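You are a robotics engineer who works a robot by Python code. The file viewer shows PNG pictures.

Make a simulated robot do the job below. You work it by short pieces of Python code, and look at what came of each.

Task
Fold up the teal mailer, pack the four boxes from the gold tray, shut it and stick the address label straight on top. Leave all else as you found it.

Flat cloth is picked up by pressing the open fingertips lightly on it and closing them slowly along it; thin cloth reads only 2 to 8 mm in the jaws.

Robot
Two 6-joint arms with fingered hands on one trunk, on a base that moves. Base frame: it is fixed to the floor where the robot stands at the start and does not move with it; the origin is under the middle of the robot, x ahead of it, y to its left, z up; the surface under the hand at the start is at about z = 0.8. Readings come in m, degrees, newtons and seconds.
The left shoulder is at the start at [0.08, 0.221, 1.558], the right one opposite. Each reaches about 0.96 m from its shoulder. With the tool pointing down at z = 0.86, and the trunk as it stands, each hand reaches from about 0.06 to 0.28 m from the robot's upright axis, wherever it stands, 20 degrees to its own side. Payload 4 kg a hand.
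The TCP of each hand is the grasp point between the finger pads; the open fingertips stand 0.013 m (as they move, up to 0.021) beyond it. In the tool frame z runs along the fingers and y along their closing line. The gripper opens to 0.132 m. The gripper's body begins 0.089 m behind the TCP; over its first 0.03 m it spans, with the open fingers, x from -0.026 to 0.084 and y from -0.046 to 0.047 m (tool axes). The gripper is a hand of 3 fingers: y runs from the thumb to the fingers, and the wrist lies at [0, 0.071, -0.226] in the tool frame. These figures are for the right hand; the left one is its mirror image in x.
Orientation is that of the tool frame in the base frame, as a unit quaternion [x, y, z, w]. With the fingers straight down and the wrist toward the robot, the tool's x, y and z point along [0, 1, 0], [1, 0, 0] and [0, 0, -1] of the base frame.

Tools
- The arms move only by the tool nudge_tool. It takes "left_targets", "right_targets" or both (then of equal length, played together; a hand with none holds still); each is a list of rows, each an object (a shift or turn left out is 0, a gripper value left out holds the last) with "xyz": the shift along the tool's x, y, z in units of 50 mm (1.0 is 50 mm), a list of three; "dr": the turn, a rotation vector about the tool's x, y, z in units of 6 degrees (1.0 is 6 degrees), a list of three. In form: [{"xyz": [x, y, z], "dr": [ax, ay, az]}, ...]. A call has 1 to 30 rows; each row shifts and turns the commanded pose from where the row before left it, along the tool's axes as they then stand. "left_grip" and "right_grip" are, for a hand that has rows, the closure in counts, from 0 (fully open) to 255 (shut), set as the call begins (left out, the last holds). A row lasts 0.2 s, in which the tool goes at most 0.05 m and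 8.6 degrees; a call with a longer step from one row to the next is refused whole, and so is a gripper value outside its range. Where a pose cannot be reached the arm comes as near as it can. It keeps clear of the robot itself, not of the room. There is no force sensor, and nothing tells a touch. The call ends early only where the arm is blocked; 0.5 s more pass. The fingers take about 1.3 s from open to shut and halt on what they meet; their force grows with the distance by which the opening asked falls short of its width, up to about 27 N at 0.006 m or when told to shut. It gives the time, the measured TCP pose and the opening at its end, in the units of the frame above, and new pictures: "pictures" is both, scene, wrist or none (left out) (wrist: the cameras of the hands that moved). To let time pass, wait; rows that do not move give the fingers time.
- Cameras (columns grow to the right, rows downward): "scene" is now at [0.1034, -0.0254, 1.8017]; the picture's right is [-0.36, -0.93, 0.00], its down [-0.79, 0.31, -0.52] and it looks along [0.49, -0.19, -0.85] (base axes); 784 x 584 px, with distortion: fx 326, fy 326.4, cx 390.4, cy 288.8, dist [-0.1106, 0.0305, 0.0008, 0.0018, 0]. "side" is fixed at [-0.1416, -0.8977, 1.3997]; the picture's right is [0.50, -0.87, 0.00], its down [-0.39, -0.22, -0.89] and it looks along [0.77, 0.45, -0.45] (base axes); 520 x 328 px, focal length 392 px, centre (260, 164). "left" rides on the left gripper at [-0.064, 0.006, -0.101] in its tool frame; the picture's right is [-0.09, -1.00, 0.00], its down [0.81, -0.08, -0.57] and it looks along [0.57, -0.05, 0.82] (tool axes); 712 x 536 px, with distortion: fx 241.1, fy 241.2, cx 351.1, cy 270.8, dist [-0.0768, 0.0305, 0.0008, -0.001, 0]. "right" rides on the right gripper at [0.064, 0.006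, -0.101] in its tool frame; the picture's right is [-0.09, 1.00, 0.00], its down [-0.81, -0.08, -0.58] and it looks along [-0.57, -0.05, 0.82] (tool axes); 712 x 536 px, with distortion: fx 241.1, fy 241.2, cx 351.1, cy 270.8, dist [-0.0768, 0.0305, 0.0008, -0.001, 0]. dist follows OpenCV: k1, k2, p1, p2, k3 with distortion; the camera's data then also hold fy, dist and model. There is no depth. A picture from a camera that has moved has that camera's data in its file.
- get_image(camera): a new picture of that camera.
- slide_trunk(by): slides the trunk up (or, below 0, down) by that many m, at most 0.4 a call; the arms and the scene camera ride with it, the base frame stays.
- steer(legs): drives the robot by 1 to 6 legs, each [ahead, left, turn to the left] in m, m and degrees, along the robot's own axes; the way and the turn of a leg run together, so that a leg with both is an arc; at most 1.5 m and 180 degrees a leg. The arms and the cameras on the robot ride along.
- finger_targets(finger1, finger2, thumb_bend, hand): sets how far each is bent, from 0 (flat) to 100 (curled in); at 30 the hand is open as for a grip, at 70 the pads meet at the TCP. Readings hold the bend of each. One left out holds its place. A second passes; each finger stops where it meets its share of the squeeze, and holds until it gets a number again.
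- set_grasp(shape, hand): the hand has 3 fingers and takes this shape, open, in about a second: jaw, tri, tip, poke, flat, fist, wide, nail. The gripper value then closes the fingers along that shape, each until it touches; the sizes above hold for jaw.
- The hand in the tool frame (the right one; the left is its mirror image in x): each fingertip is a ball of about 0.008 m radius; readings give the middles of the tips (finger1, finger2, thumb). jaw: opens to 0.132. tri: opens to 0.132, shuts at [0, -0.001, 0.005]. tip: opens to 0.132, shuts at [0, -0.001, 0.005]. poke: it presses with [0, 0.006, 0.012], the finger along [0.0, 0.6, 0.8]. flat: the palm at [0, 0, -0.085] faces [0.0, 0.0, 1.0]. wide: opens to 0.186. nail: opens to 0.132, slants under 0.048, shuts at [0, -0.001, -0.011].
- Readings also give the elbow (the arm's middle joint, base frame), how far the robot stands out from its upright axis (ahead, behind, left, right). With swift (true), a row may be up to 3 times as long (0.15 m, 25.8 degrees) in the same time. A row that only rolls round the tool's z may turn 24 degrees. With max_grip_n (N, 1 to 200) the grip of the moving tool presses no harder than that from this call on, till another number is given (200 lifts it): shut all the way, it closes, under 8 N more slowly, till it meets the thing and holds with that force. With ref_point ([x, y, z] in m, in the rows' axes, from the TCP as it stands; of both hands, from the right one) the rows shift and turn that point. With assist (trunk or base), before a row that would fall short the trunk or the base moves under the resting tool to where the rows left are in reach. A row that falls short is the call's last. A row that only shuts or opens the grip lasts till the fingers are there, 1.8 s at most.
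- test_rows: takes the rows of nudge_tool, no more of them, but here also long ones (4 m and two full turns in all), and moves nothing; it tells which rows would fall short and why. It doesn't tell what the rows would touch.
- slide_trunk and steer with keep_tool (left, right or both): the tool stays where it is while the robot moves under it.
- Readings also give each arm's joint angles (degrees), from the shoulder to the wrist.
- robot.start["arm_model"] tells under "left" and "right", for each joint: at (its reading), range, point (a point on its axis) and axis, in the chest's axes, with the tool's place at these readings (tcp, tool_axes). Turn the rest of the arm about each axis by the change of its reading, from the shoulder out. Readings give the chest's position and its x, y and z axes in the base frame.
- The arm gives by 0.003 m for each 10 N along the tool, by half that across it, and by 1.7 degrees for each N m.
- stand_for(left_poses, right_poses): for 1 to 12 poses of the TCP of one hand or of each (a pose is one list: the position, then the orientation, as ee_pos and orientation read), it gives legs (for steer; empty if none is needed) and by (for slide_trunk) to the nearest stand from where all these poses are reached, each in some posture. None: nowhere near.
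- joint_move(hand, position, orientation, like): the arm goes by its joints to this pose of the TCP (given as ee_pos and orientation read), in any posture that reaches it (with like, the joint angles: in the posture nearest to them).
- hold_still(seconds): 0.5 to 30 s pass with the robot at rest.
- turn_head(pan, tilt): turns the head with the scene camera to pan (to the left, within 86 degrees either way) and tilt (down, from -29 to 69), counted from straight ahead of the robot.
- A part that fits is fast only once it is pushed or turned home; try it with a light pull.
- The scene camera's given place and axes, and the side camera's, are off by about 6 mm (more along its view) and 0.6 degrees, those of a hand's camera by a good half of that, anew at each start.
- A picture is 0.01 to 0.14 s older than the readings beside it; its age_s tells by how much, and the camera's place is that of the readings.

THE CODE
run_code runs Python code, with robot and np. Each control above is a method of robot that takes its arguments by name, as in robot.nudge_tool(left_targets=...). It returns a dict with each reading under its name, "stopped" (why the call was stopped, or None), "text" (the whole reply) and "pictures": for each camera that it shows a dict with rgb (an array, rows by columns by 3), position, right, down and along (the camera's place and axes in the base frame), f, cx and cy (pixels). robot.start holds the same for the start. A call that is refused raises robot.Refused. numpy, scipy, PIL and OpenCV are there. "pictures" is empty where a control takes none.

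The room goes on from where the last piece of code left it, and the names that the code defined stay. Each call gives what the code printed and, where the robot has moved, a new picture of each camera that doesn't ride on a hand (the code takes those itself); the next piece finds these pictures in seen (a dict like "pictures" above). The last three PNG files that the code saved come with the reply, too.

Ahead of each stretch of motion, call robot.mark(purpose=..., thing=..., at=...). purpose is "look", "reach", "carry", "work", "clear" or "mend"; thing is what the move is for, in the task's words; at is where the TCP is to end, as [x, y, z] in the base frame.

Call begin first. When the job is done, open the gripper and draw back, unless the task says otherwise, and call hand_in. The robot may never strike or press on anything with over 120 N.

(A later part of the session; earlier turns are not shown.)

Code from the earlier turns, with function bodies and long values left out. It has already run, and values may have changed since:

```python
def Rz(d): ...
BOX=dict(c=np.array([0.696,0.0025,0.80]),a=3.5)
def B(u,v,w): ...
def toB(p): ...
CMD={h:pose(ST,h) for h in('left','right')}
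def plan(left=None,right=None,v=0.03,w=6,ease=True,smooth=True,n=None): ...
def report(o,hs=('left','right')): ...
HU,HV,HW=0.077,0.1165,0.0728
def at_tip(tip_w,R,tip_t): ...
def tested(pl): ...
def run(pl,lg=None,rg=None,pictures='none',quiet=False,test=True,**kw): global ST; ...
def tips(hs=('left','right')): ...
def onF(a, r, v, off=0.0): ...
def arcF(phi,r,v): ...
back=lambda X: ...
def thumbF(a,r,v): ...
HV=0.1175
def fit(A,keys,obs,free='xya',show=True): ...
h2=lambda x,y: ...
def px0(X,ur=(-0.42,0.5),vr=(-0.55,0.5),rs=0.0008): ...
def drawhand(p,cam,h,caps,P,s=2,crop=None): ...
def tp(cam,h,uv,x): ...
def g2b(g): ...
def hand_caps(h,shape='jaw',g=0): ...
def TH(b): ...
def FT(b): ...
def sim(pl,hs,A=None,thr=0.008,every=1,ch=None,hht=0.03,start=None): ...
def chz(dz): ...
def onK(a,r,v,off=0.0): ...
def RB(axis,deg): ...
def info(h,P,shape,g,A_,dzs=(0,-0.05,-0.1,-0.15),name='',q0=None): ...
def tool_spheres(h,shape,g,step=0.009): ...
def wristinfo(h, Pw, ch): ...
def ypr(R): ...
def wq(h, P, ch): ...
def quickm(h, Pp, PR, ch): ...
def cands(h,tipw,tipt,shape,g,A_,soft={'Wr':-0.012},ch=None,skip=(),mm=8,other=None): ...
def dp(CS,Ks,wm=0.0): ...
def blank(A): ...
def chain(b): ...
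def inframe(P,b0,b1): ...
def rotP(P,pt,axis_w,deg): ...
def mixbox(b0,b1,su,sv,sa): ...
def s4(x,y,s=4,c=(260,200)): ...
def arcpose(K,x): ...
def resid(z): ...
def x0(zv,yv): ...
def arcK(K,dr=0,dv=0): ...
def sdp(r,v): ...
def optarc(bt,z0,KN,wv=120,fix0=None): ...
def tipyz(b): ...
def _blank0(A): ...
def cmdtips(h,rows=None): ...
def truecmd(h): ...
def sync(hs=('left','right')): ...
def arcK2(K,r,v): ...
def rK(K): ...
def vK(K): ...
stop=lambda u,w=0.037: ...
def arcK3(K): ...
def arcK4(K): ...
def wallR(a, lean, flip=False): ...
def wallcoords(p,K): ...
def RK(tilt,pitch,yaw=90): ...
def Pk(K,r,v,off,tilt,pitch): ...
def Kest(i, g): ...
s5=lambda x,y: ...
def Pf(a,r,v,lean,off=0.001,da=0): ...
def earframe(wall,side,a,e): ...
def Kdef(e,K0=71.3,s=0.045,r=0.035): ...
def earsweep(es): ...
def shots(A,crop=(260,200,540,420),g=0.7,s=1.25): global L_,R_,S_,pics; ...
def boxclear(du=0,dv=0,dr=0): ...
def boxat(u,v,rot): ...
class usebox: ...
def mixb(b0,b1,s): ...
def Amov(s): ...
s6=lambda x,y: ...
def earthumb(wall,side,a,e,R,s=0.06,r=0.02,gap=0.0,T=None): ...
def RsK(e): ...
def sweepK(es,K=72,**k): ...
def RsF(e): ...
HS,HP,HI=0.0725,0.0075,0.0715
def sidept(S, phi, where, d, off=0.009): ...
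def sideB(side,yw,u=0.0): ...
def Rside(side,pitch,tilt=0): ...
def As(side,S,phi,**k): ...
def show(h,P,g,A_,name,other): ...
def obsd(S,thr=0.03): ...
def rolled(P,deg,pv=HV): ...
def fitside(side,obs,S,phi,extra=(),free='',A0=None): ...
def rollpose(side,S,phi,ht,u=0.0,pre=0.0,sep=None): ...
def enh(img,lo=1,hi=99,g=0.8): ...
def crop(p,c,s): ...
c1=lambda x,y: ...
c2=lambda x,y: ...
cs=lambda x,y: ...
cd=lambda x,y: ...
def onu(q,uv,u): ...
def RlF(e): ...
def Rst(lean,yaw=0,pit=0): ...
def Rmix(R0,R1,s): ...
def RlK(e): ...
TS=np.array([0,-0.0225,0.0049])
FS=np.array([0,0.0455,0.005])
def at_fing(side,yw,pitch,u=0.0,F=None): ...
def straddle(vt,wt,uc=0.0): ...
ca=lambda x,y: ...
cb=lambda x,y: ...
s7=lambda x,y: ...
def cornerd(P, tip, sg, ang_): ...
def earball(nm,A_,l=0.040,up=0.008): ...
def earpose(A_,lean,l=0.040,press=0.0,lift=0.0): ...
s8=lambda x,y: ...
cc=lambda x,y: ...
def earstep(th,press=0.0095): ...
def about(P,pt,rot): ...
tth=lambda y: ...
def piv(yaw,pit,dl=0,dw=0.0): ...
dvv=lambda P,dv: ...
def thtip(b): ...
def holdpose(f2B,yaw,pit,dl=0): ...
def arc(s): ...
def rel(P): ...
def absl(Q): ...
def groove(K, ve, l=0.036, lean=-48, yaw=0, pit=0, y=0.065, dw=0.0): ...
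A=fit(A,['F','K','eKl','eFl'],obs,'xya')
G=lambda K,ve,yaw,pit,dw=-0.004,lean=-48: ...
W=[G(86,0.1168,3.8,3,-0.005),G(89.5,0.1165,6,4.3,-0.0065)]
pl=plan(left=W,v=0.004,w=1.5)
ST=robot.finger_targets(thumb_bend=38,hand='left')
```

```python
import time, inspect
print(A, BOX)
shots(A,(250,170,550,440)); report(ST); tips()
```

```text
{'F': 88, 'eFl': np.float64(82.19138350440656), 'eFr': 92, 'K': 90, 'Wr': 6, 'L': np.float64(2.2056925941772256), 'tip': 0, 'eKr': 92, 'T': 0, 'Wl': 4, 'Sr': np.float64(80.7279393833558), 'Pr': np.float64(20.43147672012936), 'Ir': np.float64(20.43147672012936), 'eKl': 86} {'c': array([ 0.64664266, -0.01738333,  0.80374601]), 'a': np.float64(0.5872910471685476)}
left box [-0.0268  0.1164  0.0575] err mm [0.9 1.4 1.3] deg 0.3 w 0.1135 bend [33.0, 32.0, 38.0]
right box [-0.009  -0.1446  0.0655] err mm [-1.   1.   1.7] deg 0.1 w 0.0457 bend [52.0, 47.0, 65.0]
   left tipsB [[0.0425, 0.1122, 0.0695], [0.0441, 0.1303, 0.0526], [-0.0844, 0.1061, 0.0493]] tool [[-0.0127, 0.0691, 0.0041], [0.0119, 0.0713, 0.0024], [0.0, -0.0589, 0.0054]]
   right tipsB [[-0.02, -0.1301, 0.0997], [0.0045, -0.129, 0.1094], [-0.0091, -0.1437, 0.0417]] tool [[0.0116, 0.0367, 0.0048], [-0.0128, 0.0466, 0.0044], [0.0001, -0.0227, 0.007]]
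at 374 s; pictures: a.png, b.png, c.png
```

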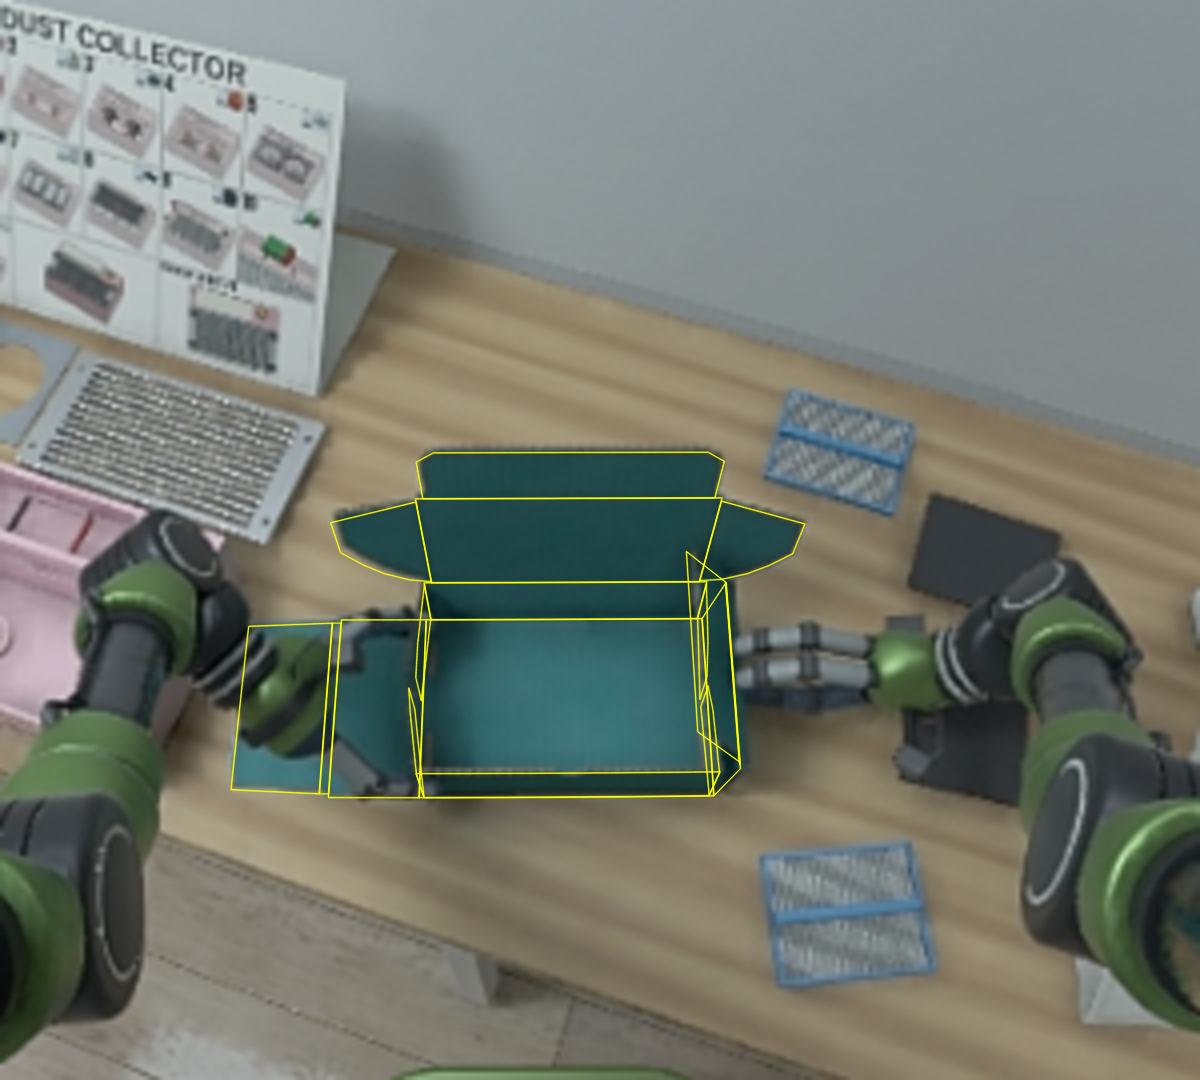

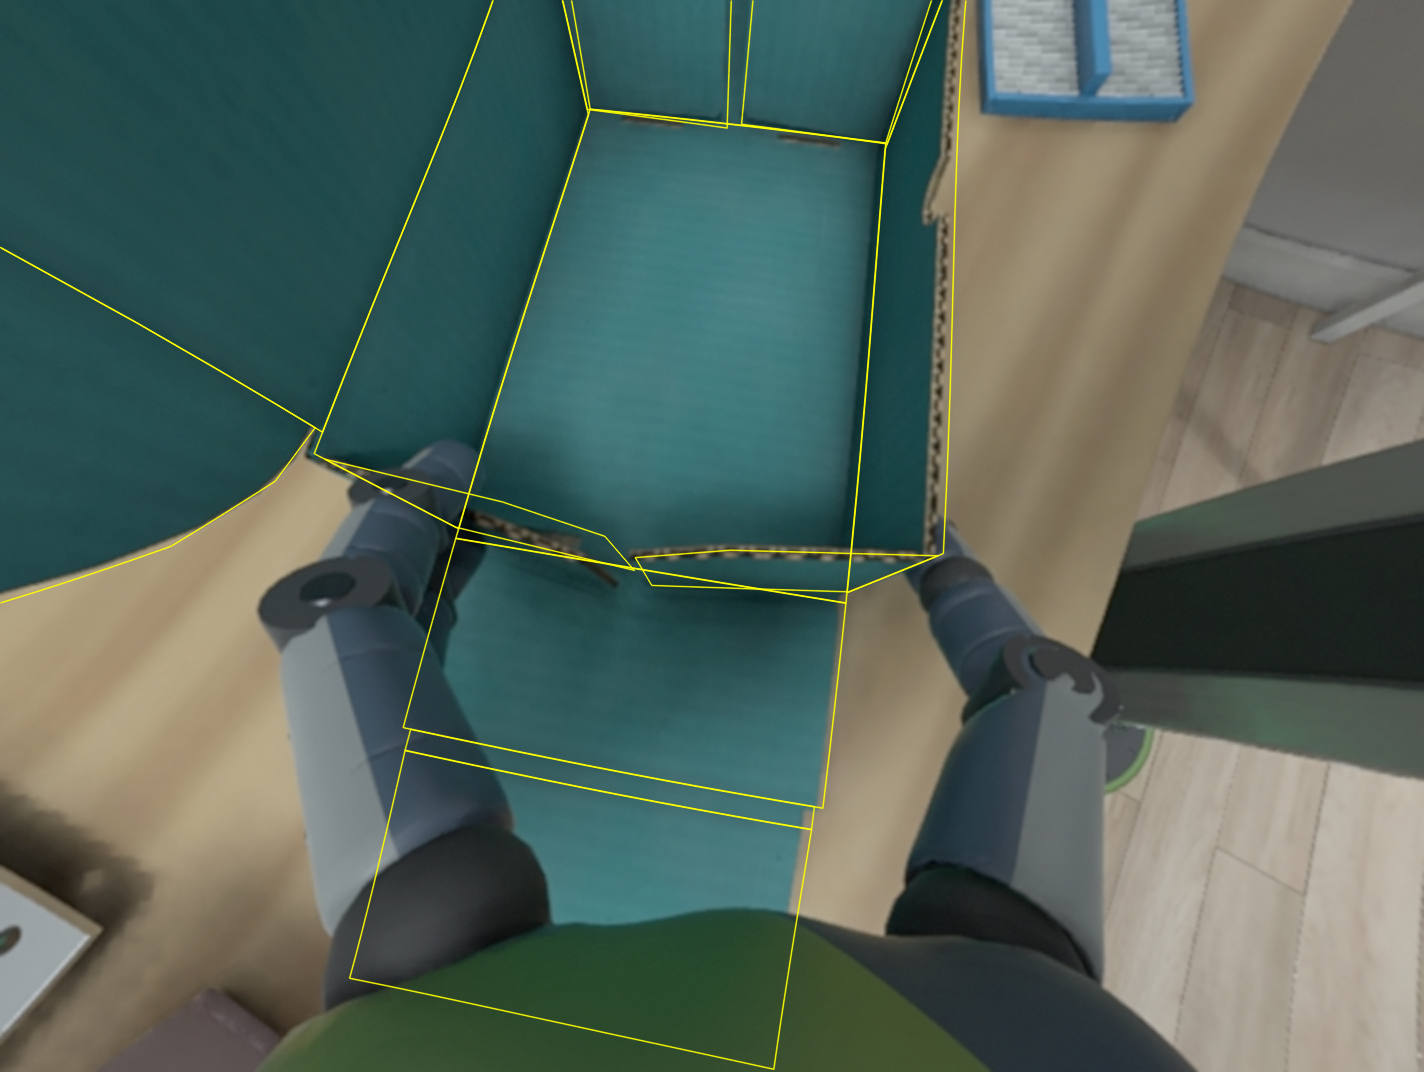

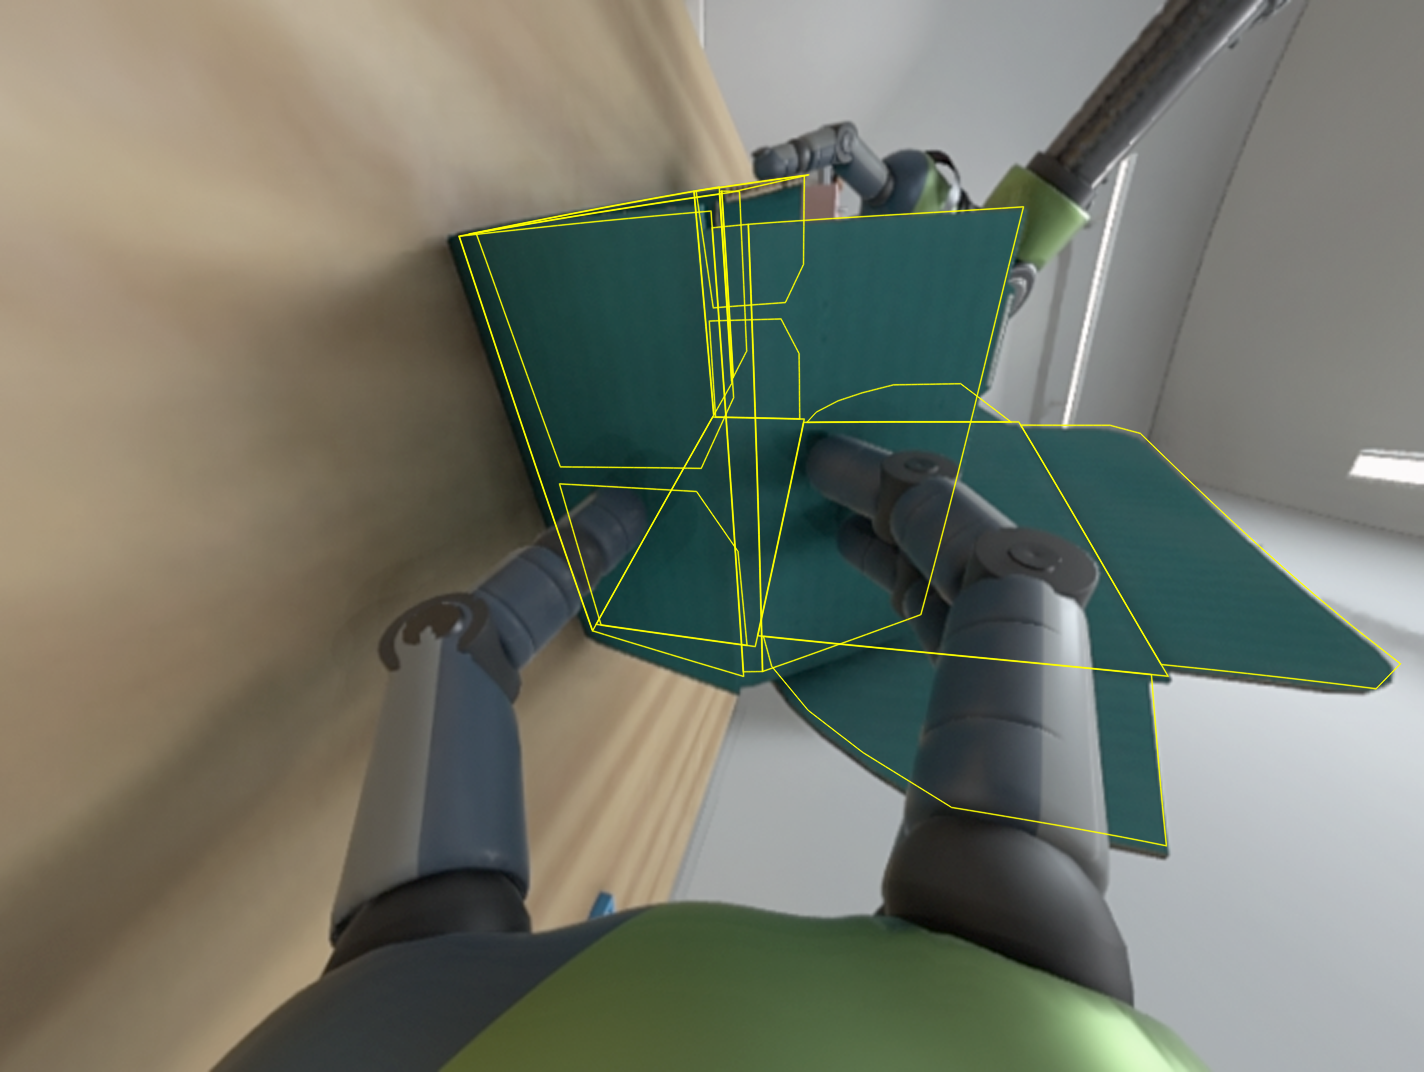

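```python
print(HV,HS,HP,HU)
Pn=blank(As('r',90,180)); print(Pn['Ir'].round(4)); print(Pn['eFr'].round(4))
for S,phi,ht in [(81,41,0.042),(86,60,0.053),(88,75,0.05),(88,90,0.046),(88,110,0.036),(88,130,0.028),(88,130,0.035),(88,145,0.028)]:
    P,d,pitch=rollpose('r',S,phi,ht); print(S,phi,ht,'d %.3f pitch %.0f'%(d,pitch),toB(P[0]).round(4), 'thumb',toB(P[0]+P[1]@TS).round(4),'fing',toB(P[0]+P[1]@FS).round(4))
print(ypr(CMD['right'][1]), toB(CMD['right'][0]+CMD['right'][1]@TS), toB(CMD['right'][0]+CMD['right'][1]@FS))
for b in (47,52,56,60,64,68,70,72,74,78): print(b, thtip(b).round(4), np.array(chain(b)).round(4).tolist())
```

```text
0.1175 0.0725 0.0075 0.077
[[-0.074  -0.11    0.0725]
 [-0.071  -0.11    0.001 ]
 [ 0.071  -0.11    0.001 ]
 [ 0.074  -0.11    0.0725]]
[[-0.0771 -0.1135  0.0025]
 [-0.0037 -0.1109  0.0051]
 [-0.0055 -0.1109  0.0575]
 [-0.0299 -0.1118  0.0699]
 [-0.0794 -0.1135  0.07  ]]
81 41 0.042 d 0.025 pitch 79 [ 0.     -0.1372  0.0615] thumb [ 0.     -0.1367  0.0385] fing [ 0.     -0.1236  0.1052]
86 60 0.053 d 0.036 pitch 56 [-0.     -0.1254  0.0723] thumb [-0.    -0.134  0.051] fing [ 0.     -0.0956  0.1071]
88 75 0.05 d 0.035 pitch 47 [-0.     -0.1202  0.0683] thumb [ 0.     -0.132   0.0485] fing [-0.     -0.0853  0.0979]
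88 90 0.046 d 0.035 pitch 40 [-0.     -0.1179  0.0628] thumb [-0.     -0.1319  0.0445] fing [-0.     -0.0801  0.0885]
88 110 0.036 d 0.036 pitch 36 [-0.     -0.1162  0.0517] thumb [-0.     -0.1315  0.0345] fing [-0.     -0.0765  0.0744]
88 130 0.028 d 0.050 pitch 22 [-0.     -0.1123  0.0395] thumb [-0.     -0.1313  0.0265] fing [-0.     -0.0682  0.052 ]
88 130 0.035 d 0.053 pitch 14 [-0.     -0.1109  0.0437] thumb [-0.     -0.1315  0.0335] fing [-0.     -0.0655  0.0498]
88 145 0.028 d 0.070 pitch -2 [-0.     -0.1086  0.0306] thumb [-0.     -0.1313  0.0265] fing [ 0.     -0.0633  0.0239]
('z', [0.04, 0.97, -0.25], 'y', [0.01, 0.25, 0.97]) [-0.00802903 -0.14660348  0.04079038] [-0.00730533 -0.12925326  0.10653577]
47 [ 0.    -0.047  0.004] [[0.033, -0.094], [0.0589, -0.0536], [0.0554, -0.0198], [0.046, 0.005]]
52 [ 0.     -0.0387  0.004 ] [[0.033, -0.094], [0.0563, -0.052], [0.0495, -0.0187], [0.0377, 0.005]]
56 [ 0.     -0.0321  0.004 ] [[0.033, -0.094], [0.0536, -0.0506], [0.0445, -0.0179], [0.0311, 0.005]]
60 [ 0.     -0.0255  0.004 ] [[0.033, -0.094], [0.0502, -0.0492], [0.0392, -0.017], [0.0245, 0.005]]
64 [ 0.     -0.0189  0.004 ] [[0.033, -0.094], [0.0463, -0.0479], [0.0337, -0.0163], [0.0179, 0.005]]
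68 [ 0.     -0.0123  0.004 ] [[0.033, -0.094], [0.0416, -0.0468], [0.0279, -0.0157], [0.0113, 0.005]]
70 [ 0.    -0.009  0.004] [[0.033, -0.094], [0.039, -0.0464], [0.0248, -0.0155], [0.008, 0.005]]
72 [ 0.     -0.0057  0.0026] [[0.033, -0.094], [0.0381, -0.0463], [0.0225, -0.0161], [0.0047, 0.0036]]
74 [ 0.     -0.0024  0.0012] [[0.033, -0.094], [0.0369, -0.0462], [0.02, -0.0167], [0.0014, 0.0022]]
78 [ 0.      0.0011 -0.0058] [[0.033, -0.094], [0.0362, -0.0461], [0.0172, -0.0192], [-0.0021, -0.0048]]
at 374 s; pictures: none, as the robot has not moved
```

```python
def offv(P,dv=0,du=0,dw=0): return (P[0]+Rz(BOX['a'])@np.array([du,dv,dw]),P[1])
way=[offv(rollpose('r',S,phi,ht,u)[0],-0.0015) for S,phi,ht,u in [(84,50,0.049,-0.006),(86,62,0.052,-0.003),(87,76,0.05,0),(87.5,90,0.046,0)]]
pl=plan(right=way,v=0.008,w=4)
print(len(pl['right']))
sim(pl,{'left':('jaw',0,(36,38)),'right':('jaw',0,(47,64))},lambda s:As('r',81+6.5*min(1,1.5*s),41+49*s),thr=0.006,every=2)
tested(pl)
```

```text
10
right rows 10 min margin 32 max err 0.0000 max joint step 7 end q [  2.   6.   0.  68.   1. -74. -92.]
3  R{Sr: (5, th2)}
5  R{Sr: (5, th2)}
7  R{Sr: (5, th2), Ir: (5, f12)}
9  R{Sr: (4, th2), Ir: (2, f12)}
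at 374 s; pictures: scene, side
```

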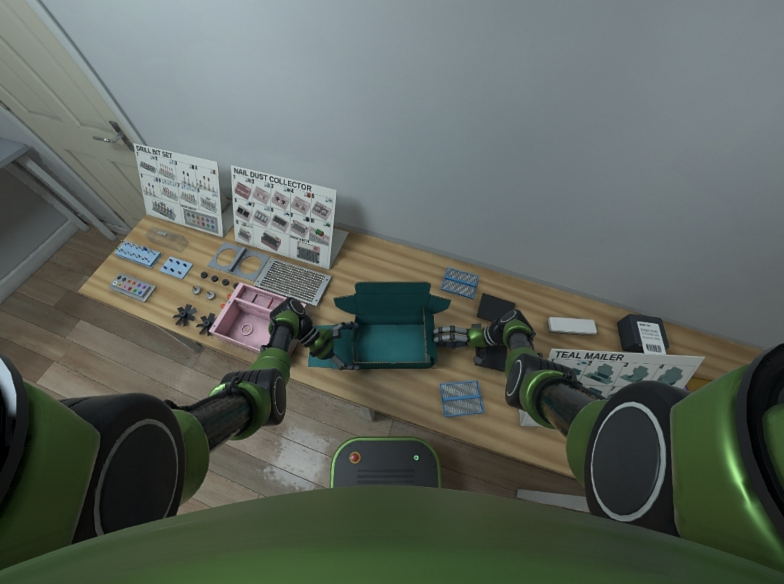

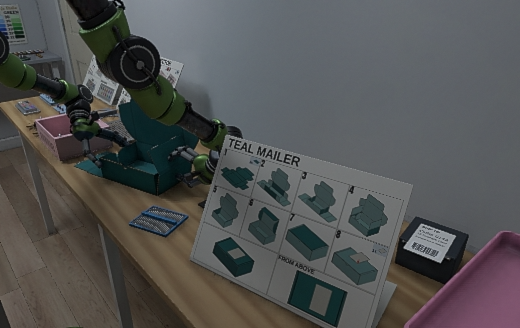

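```python
robot.mark(purpose='work',thing='right inner wall of the teal mailer',at=way[-1][0].round(3).tolist())
pl=plan(right=way,n=14)
run(pl); tips()
A=As('r',87,88)
shots(A,(250,170,550,440))
```

```text
right box [ 0.0002 -0.1208  0.064 ] err mm [ 0.2 -0.8  1.1] deg 0.6 w 0.0482 bend [51.0, 47.0, 65.0]
   left tipsB [[0.0425, 0.1125, 0.069], [0.0441, 0.1305, 0.0521], [-0.0845, 0.1066, 0.0491]] tool [[-0.0127, 0.0691, 0.0041], [0.0119, 0.0713, 0.0024], [0.0, -0.0589, 0.0054]]
   right tipsB [[-0.0118, -0.0875, 0.0866], [0.0129, -0.083, 0.0916], [0.0002, -0.1332, 0.0437]] tool [[0.0119, 0.04, 0.0051], [-0.0128, 0.0466, 0.0044], [0.0001, -0.0227, 0.007]]
at 377 s; pictures: scene, side, a.png, b.png, c.png
```

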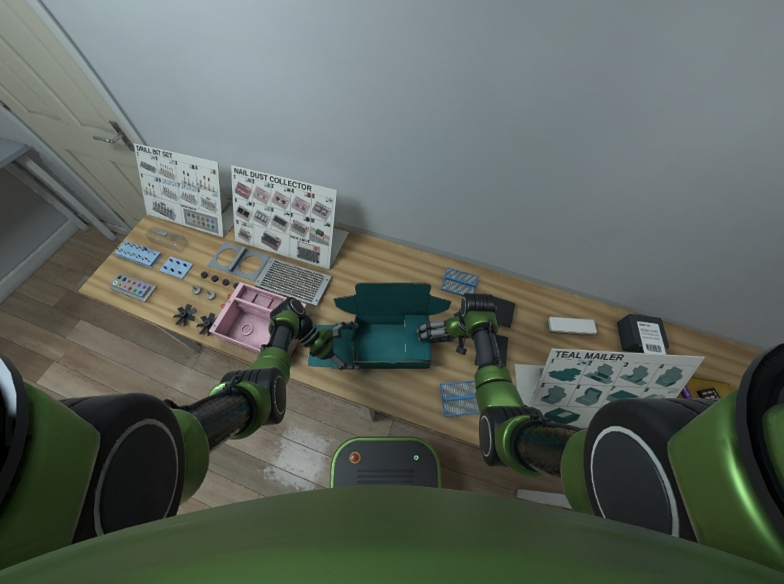

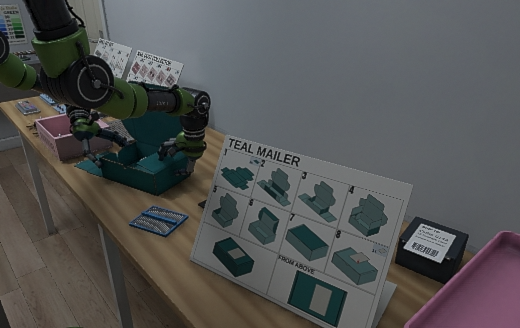

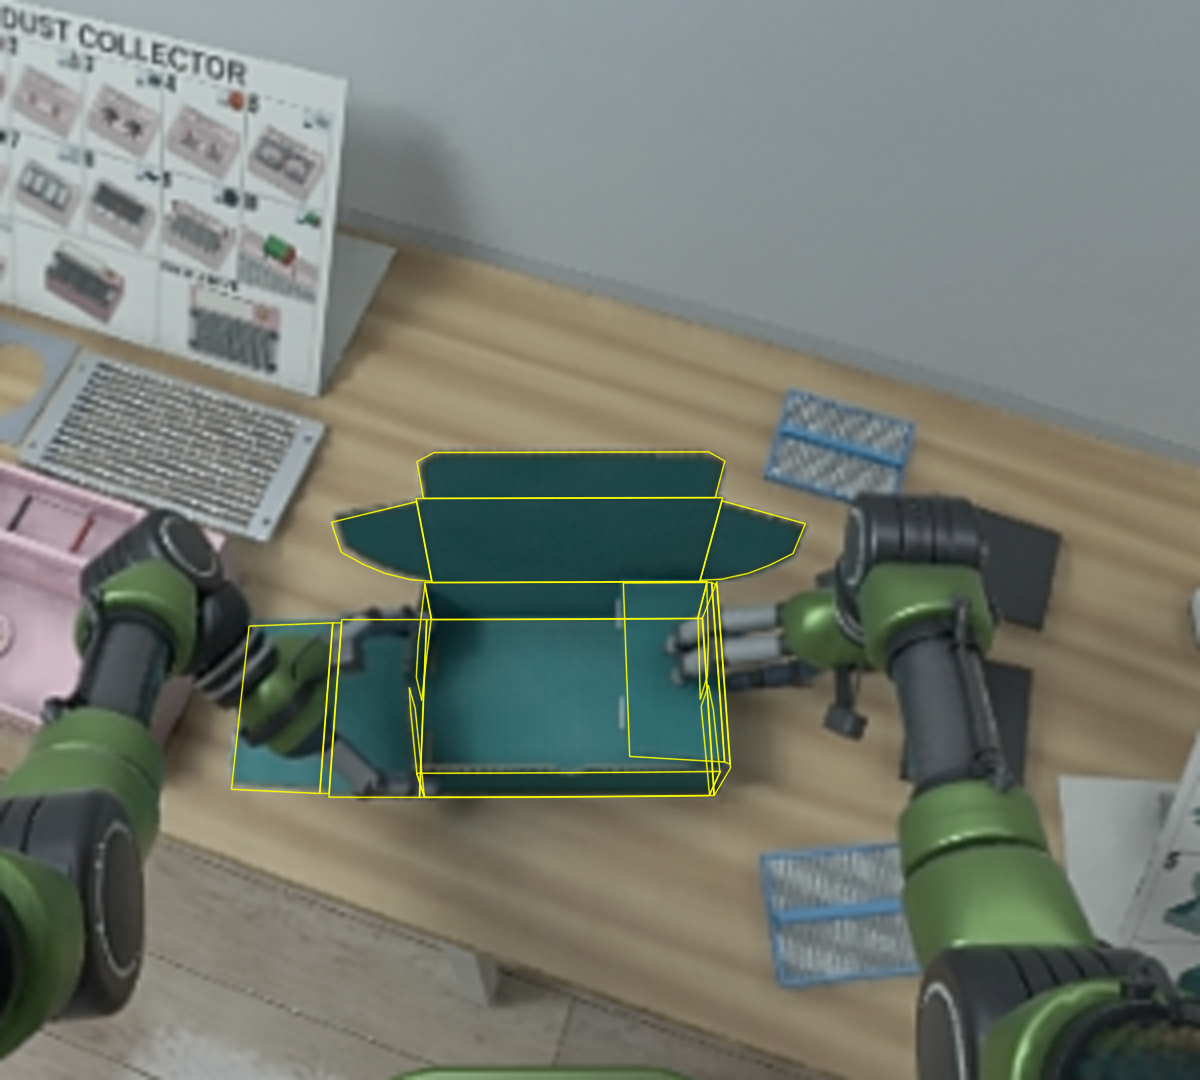

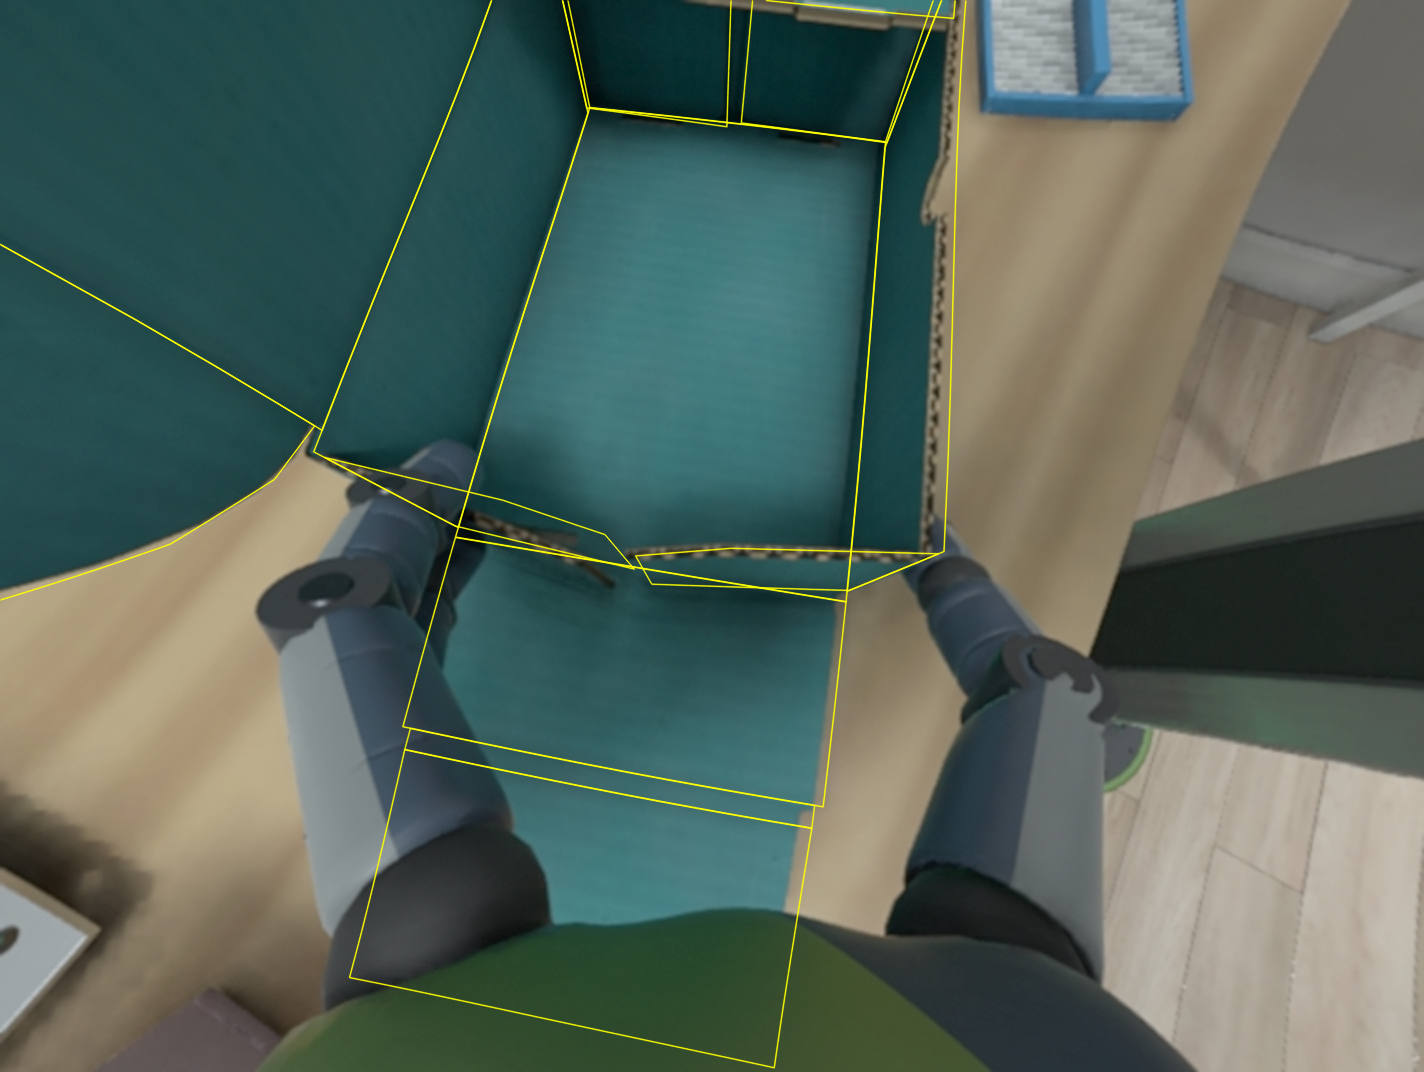

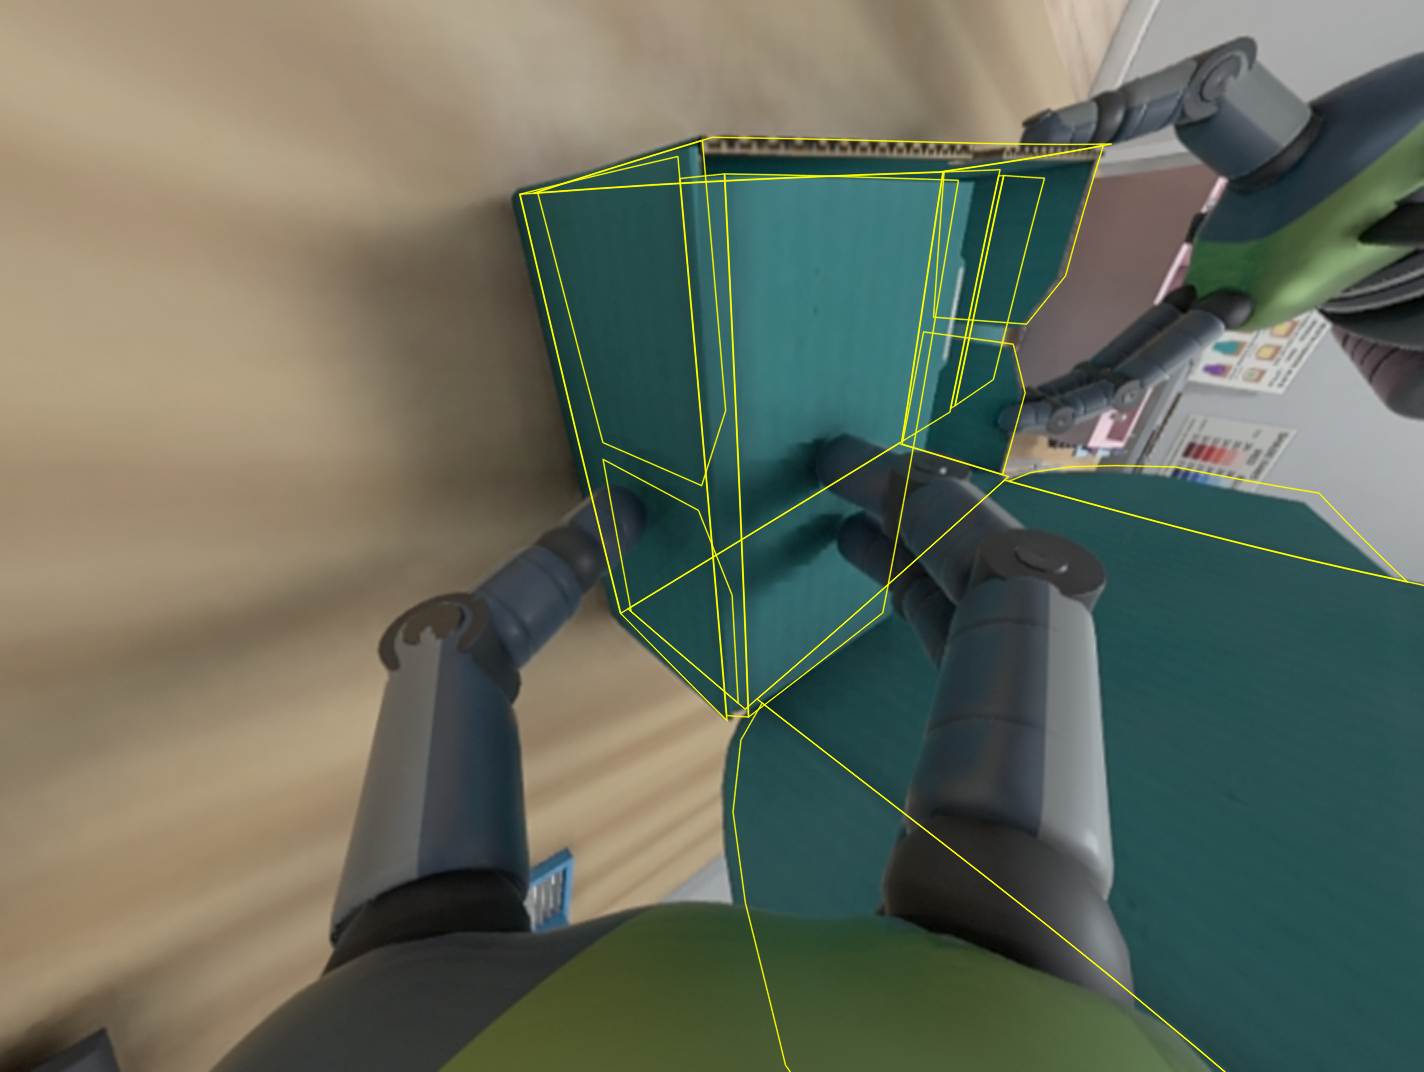

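```python
way=[offv(rollpose('r',S,phi,ht,u)[0],-0.0015) for S,phi,ht,u in [(88,110,0.038,0.001),(88,128,0.030,0.001)]]
pl=plan(right=way,n=10)
sim(pl,{'left':('jaw',0,(36,38)),'right':('jaw',0,(47,64))},lambda s:As('r',88,90+38*s),thr=0.006,every=2)
robot.mark(purpose='work',thing='right inner wall of the teal mailer',at=way[-1][0].round(3).tolist())
run(pl); tips()
A=As('r',88,130)
shots(A,(250,170,550,440))
```

```text
right rows 10 min margin 38 max err 0.0001 max joint step 2 end q [-10.   7.   0.  66. -18. -77. -76.]
1  R{Sr: (4, th2), Ir: (1, f12)}
3  R{Sr: (4, th2), Ir: (-1, f22)}
5  R{Sr: (4, th2), Ir: (-3, f22)}
7  R{Sr: (3, th2), Ir: (-2, f12)}
9  R{Sr: (3, th2), Ir: (1, f12)}
right box [ 0.0019 -0.1133  0.0445] err mm [0.9 0.6 2.8] deg 0.3 w 0.0473 bend [52.0, 47.0, 65.0]
   left tipsB [[0.0425, 0.1126, 0.069], [0.0441, 0.1306, 0.0521], [-0.0845, 0.1067, 0.0491]] tool [[-0.0127, 0.0691, 0.0041], [0.0119, 0.0713, 0.0024], [0.0, -0.0589, 0.0054]]
   right tipsB [[-0.01, -0.0745, 0.0553], [0.0147, -0.0687, 0.0584], [0.0017, -0.1316, 0.0292]] tool [[0.0119, 0.04, 0.0051], [-0.0128, 0.0466, 0.0044], [0.0001, -0.0227, 0.007]]
at 380 s; pictures: scene, side, a.png, b.png, c.png
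```

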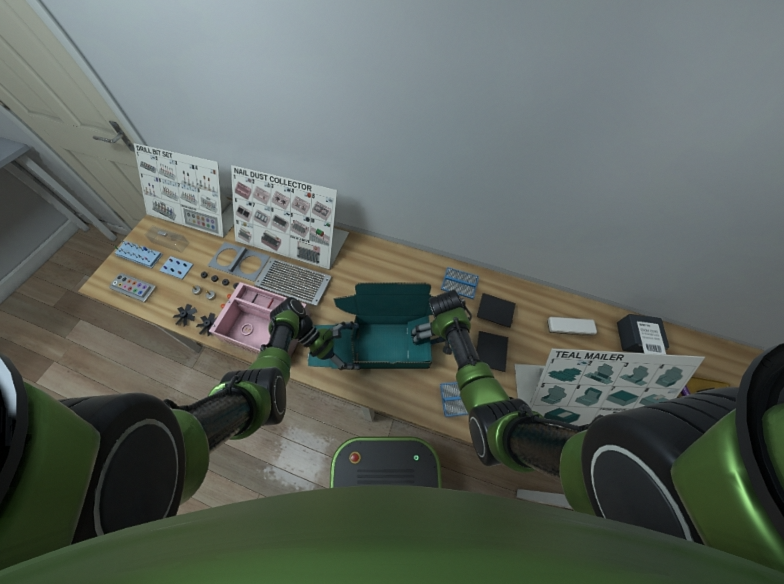

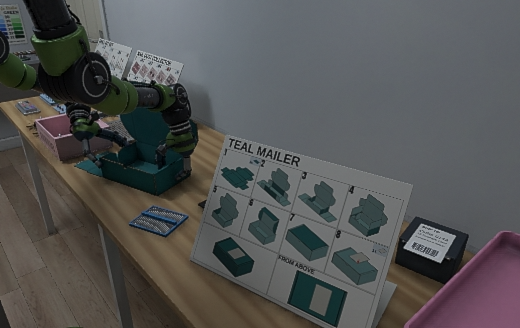

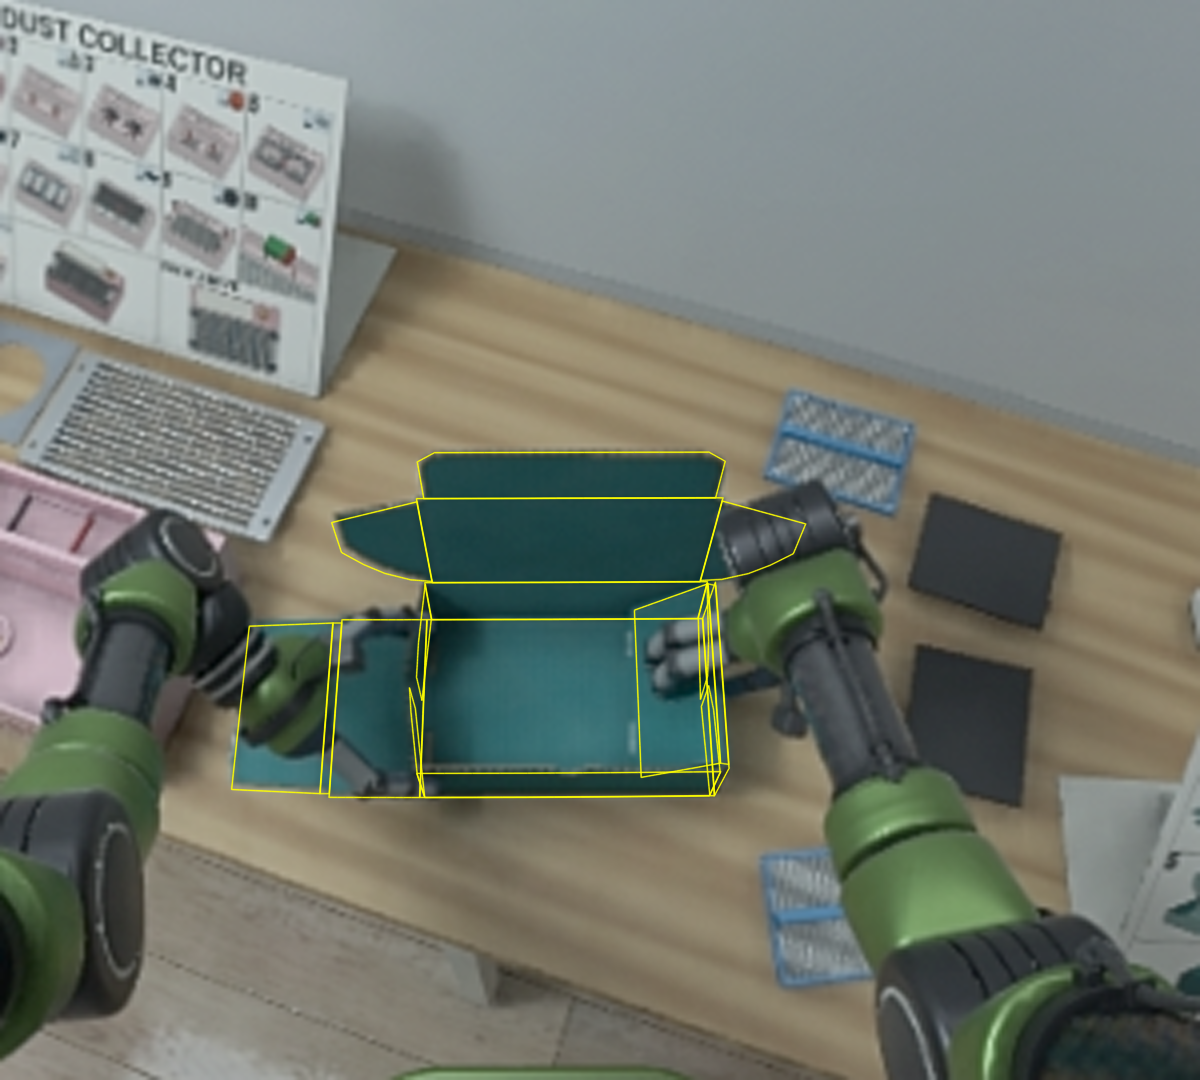

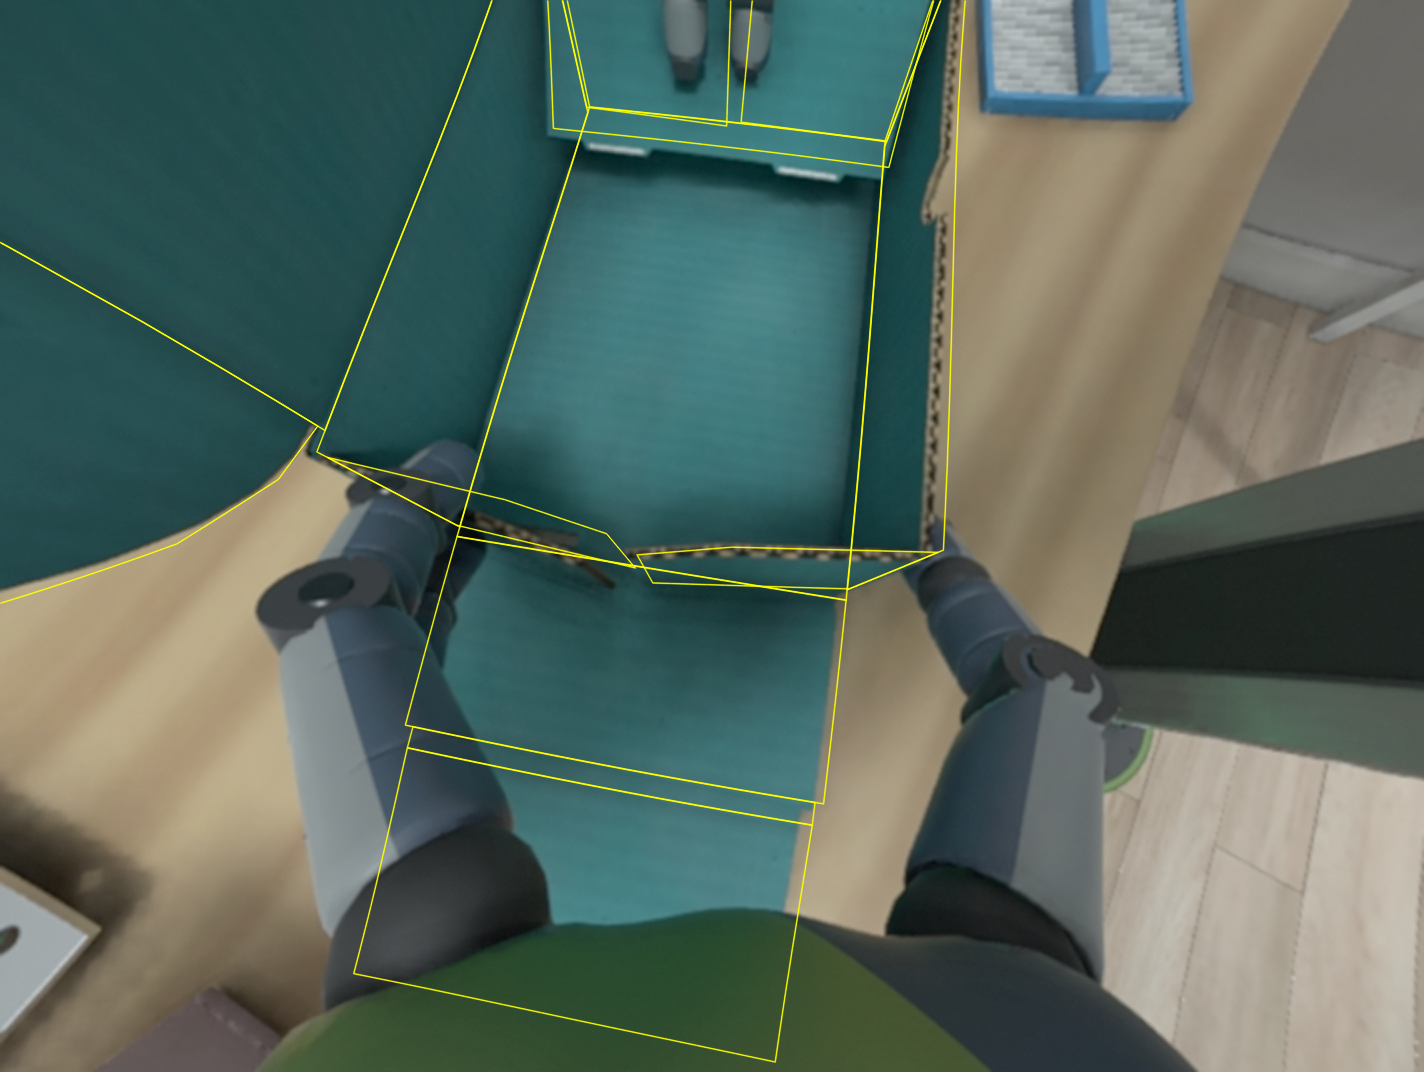

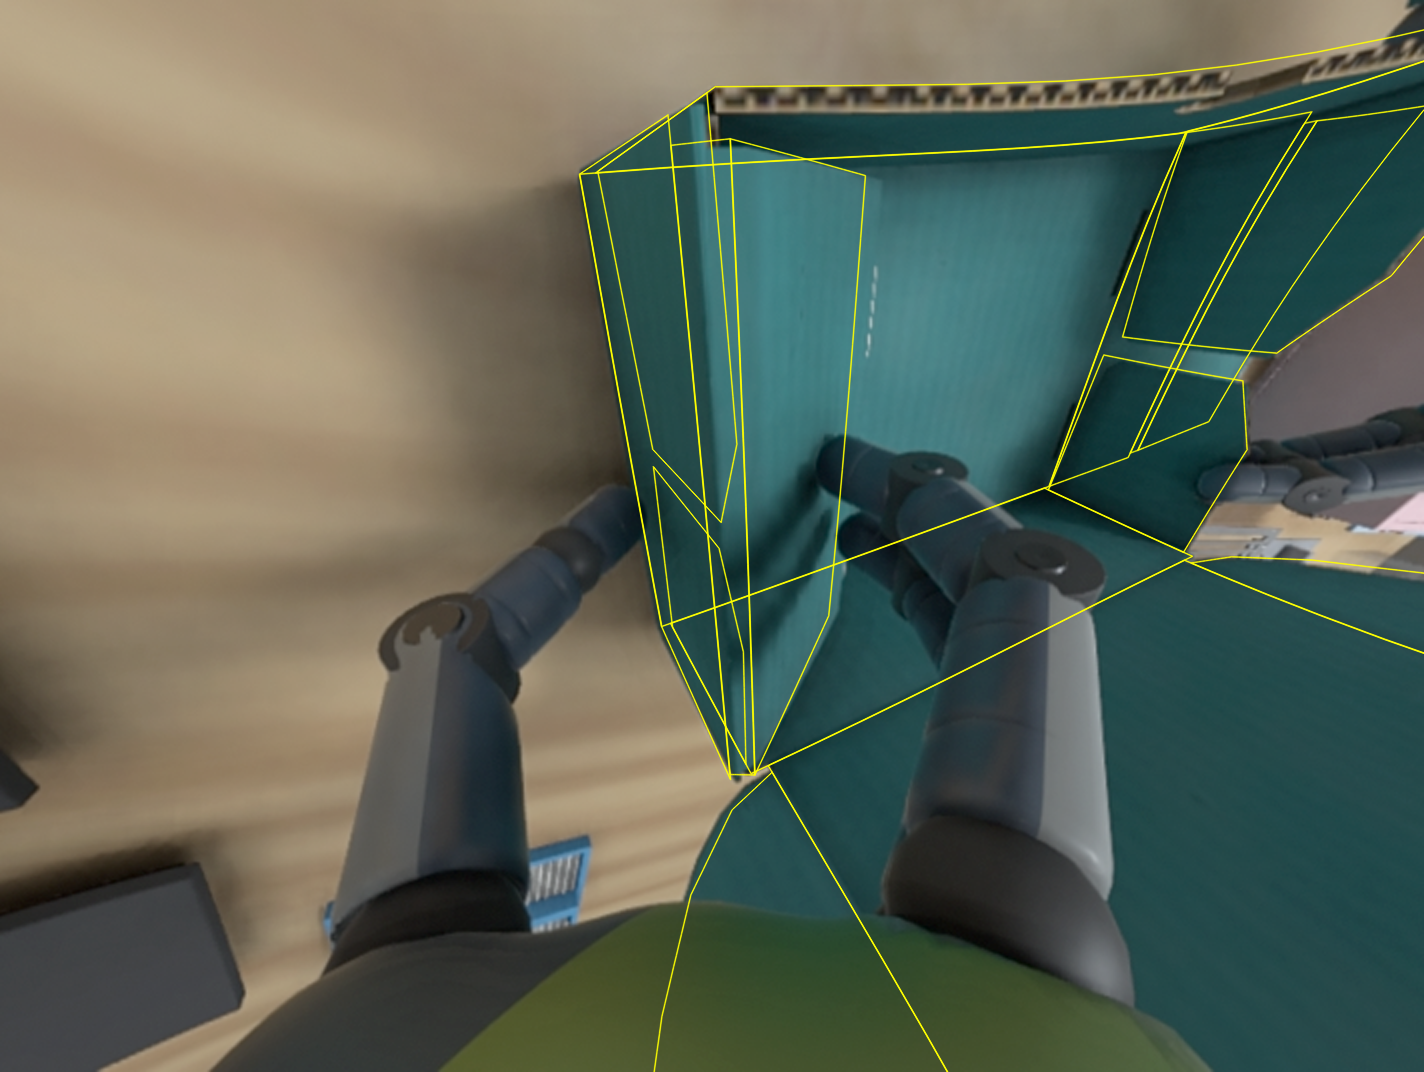

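```python
th=toB(CMD['right'][0]+CMD['right'][1]@TS); print(th)
for pitch in (15,10,5):
    P=at_tip(B(0.001,th[1],0.029),Rside('r',pitch),TS)
    pl=plan(right=[P],n=4); print(pitch,toB(P[0]+P[1]@FS).round(4))
    sim(pl,{'left':('jaw',0,(36,38)),'right':('jaw',0,(47,64))},As('r',88,135),thr=0.04,every=4,hht=0.1)
```

```text
[ 0.001      -0.13283919  0.02853501]
15 [ 0.001  -0.0671  0.0465]
right rows 4 min margin 35 max err 0.0002 max joint step 2 end q [-14.   8.   0.  64. -25. -80. -70.]
3  R{base: (25, th2), L: (30, wrist), T: (10, wrist), eFr: (11, th2), eKr: (11, th2), Sr: (3, th2), Pr: (29, th1), Ir: (3, f12), Wr: (32, neck)}
10 [ 0.001  -0.0659  0.0407]
right rows 4 min margin 33 max err 0.0000 max joint step 3 end q [-17.  10.   0.  61. -29. -82. -66.]
3  R{base: (25, th2), L: (28, wrist), T: (10, wrist), eFr: (11, th2), eKr: (11, th2), Sr: (3, th2), Pr: (27, th1), Ir: (-1, f12), Wr: (33, neck)}
5 [ 0.001  -0.0651  0.0348]
right rows 4 min margin 31 max err 0.0000 max joint step 5 end q [-20.  11.   0.  58. -33. -84. -63.]
3  R{base: (24, th2), L: (25, wrist), T: (10, wrist), eFr: (11, th2), eKr: (11, th2), Sr: (3, th2), Pr: (24, th1), Ir: (-5, f22), Wr: (35, neck)}
at 380 s; pictures: none, as the robot has not moved
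```

```python
P=at_tip(B(0.001,th[1],0.029),Rside('r',10),TS)
robot.mark(purpose='work',thing='right inner wall of the teal mailer',at=P[0].round(3).tolist())
run(plan(right=[P],n=4))
ST=robot.finger_targets(finger1=64,finger2=64,hand='right'); report(ST); tips()
A=As('r',88,165)
shots(A,(250,170,550,440))
```

```text
right box [ 0.0012 -0.1105  0.0395] err mm [0.2 1.  1.7] deg 0.4 w 0.0473 bend [52.0, 47.0, 65.0]
left box [-0.0257  0.1162  0.0569] err mm [2.  1.2 0.7] deg 0.1 w 0.1135 bend [33.0, 32.0, 38.0]
right box [ 0.0015 -0.1091  0.038 ] err mm [0.5 2.4 0.2] deg 0.1 w 0.0299 bend [62.0, 68.0, 64.0]
   left tipsB [[0.0428, 0.1133, 0.0696], [0.0452, 0.1298, 0.0518], [-0.0834, 0.1061, 0.0488]] tool [[-0.0123, 0.0686, 0.0024], [0.0119, 0.0713, 0.0024], [0.0, -0.0589, 0.0054]]
   right tipsB [[-0.0107, -0.089, 0.0362], [0.0132, -0.0972, 0.0366], [0.0011, -0.1317, 0.0271]] tool [[0.0122, 0.0195, 0.0053], [-0.0117, 0.0115, 0.0034], [0.0004, -0.0241, 0.0067]]
at 382 s; pictures: scene, side, a.png, b.png, c.png
```

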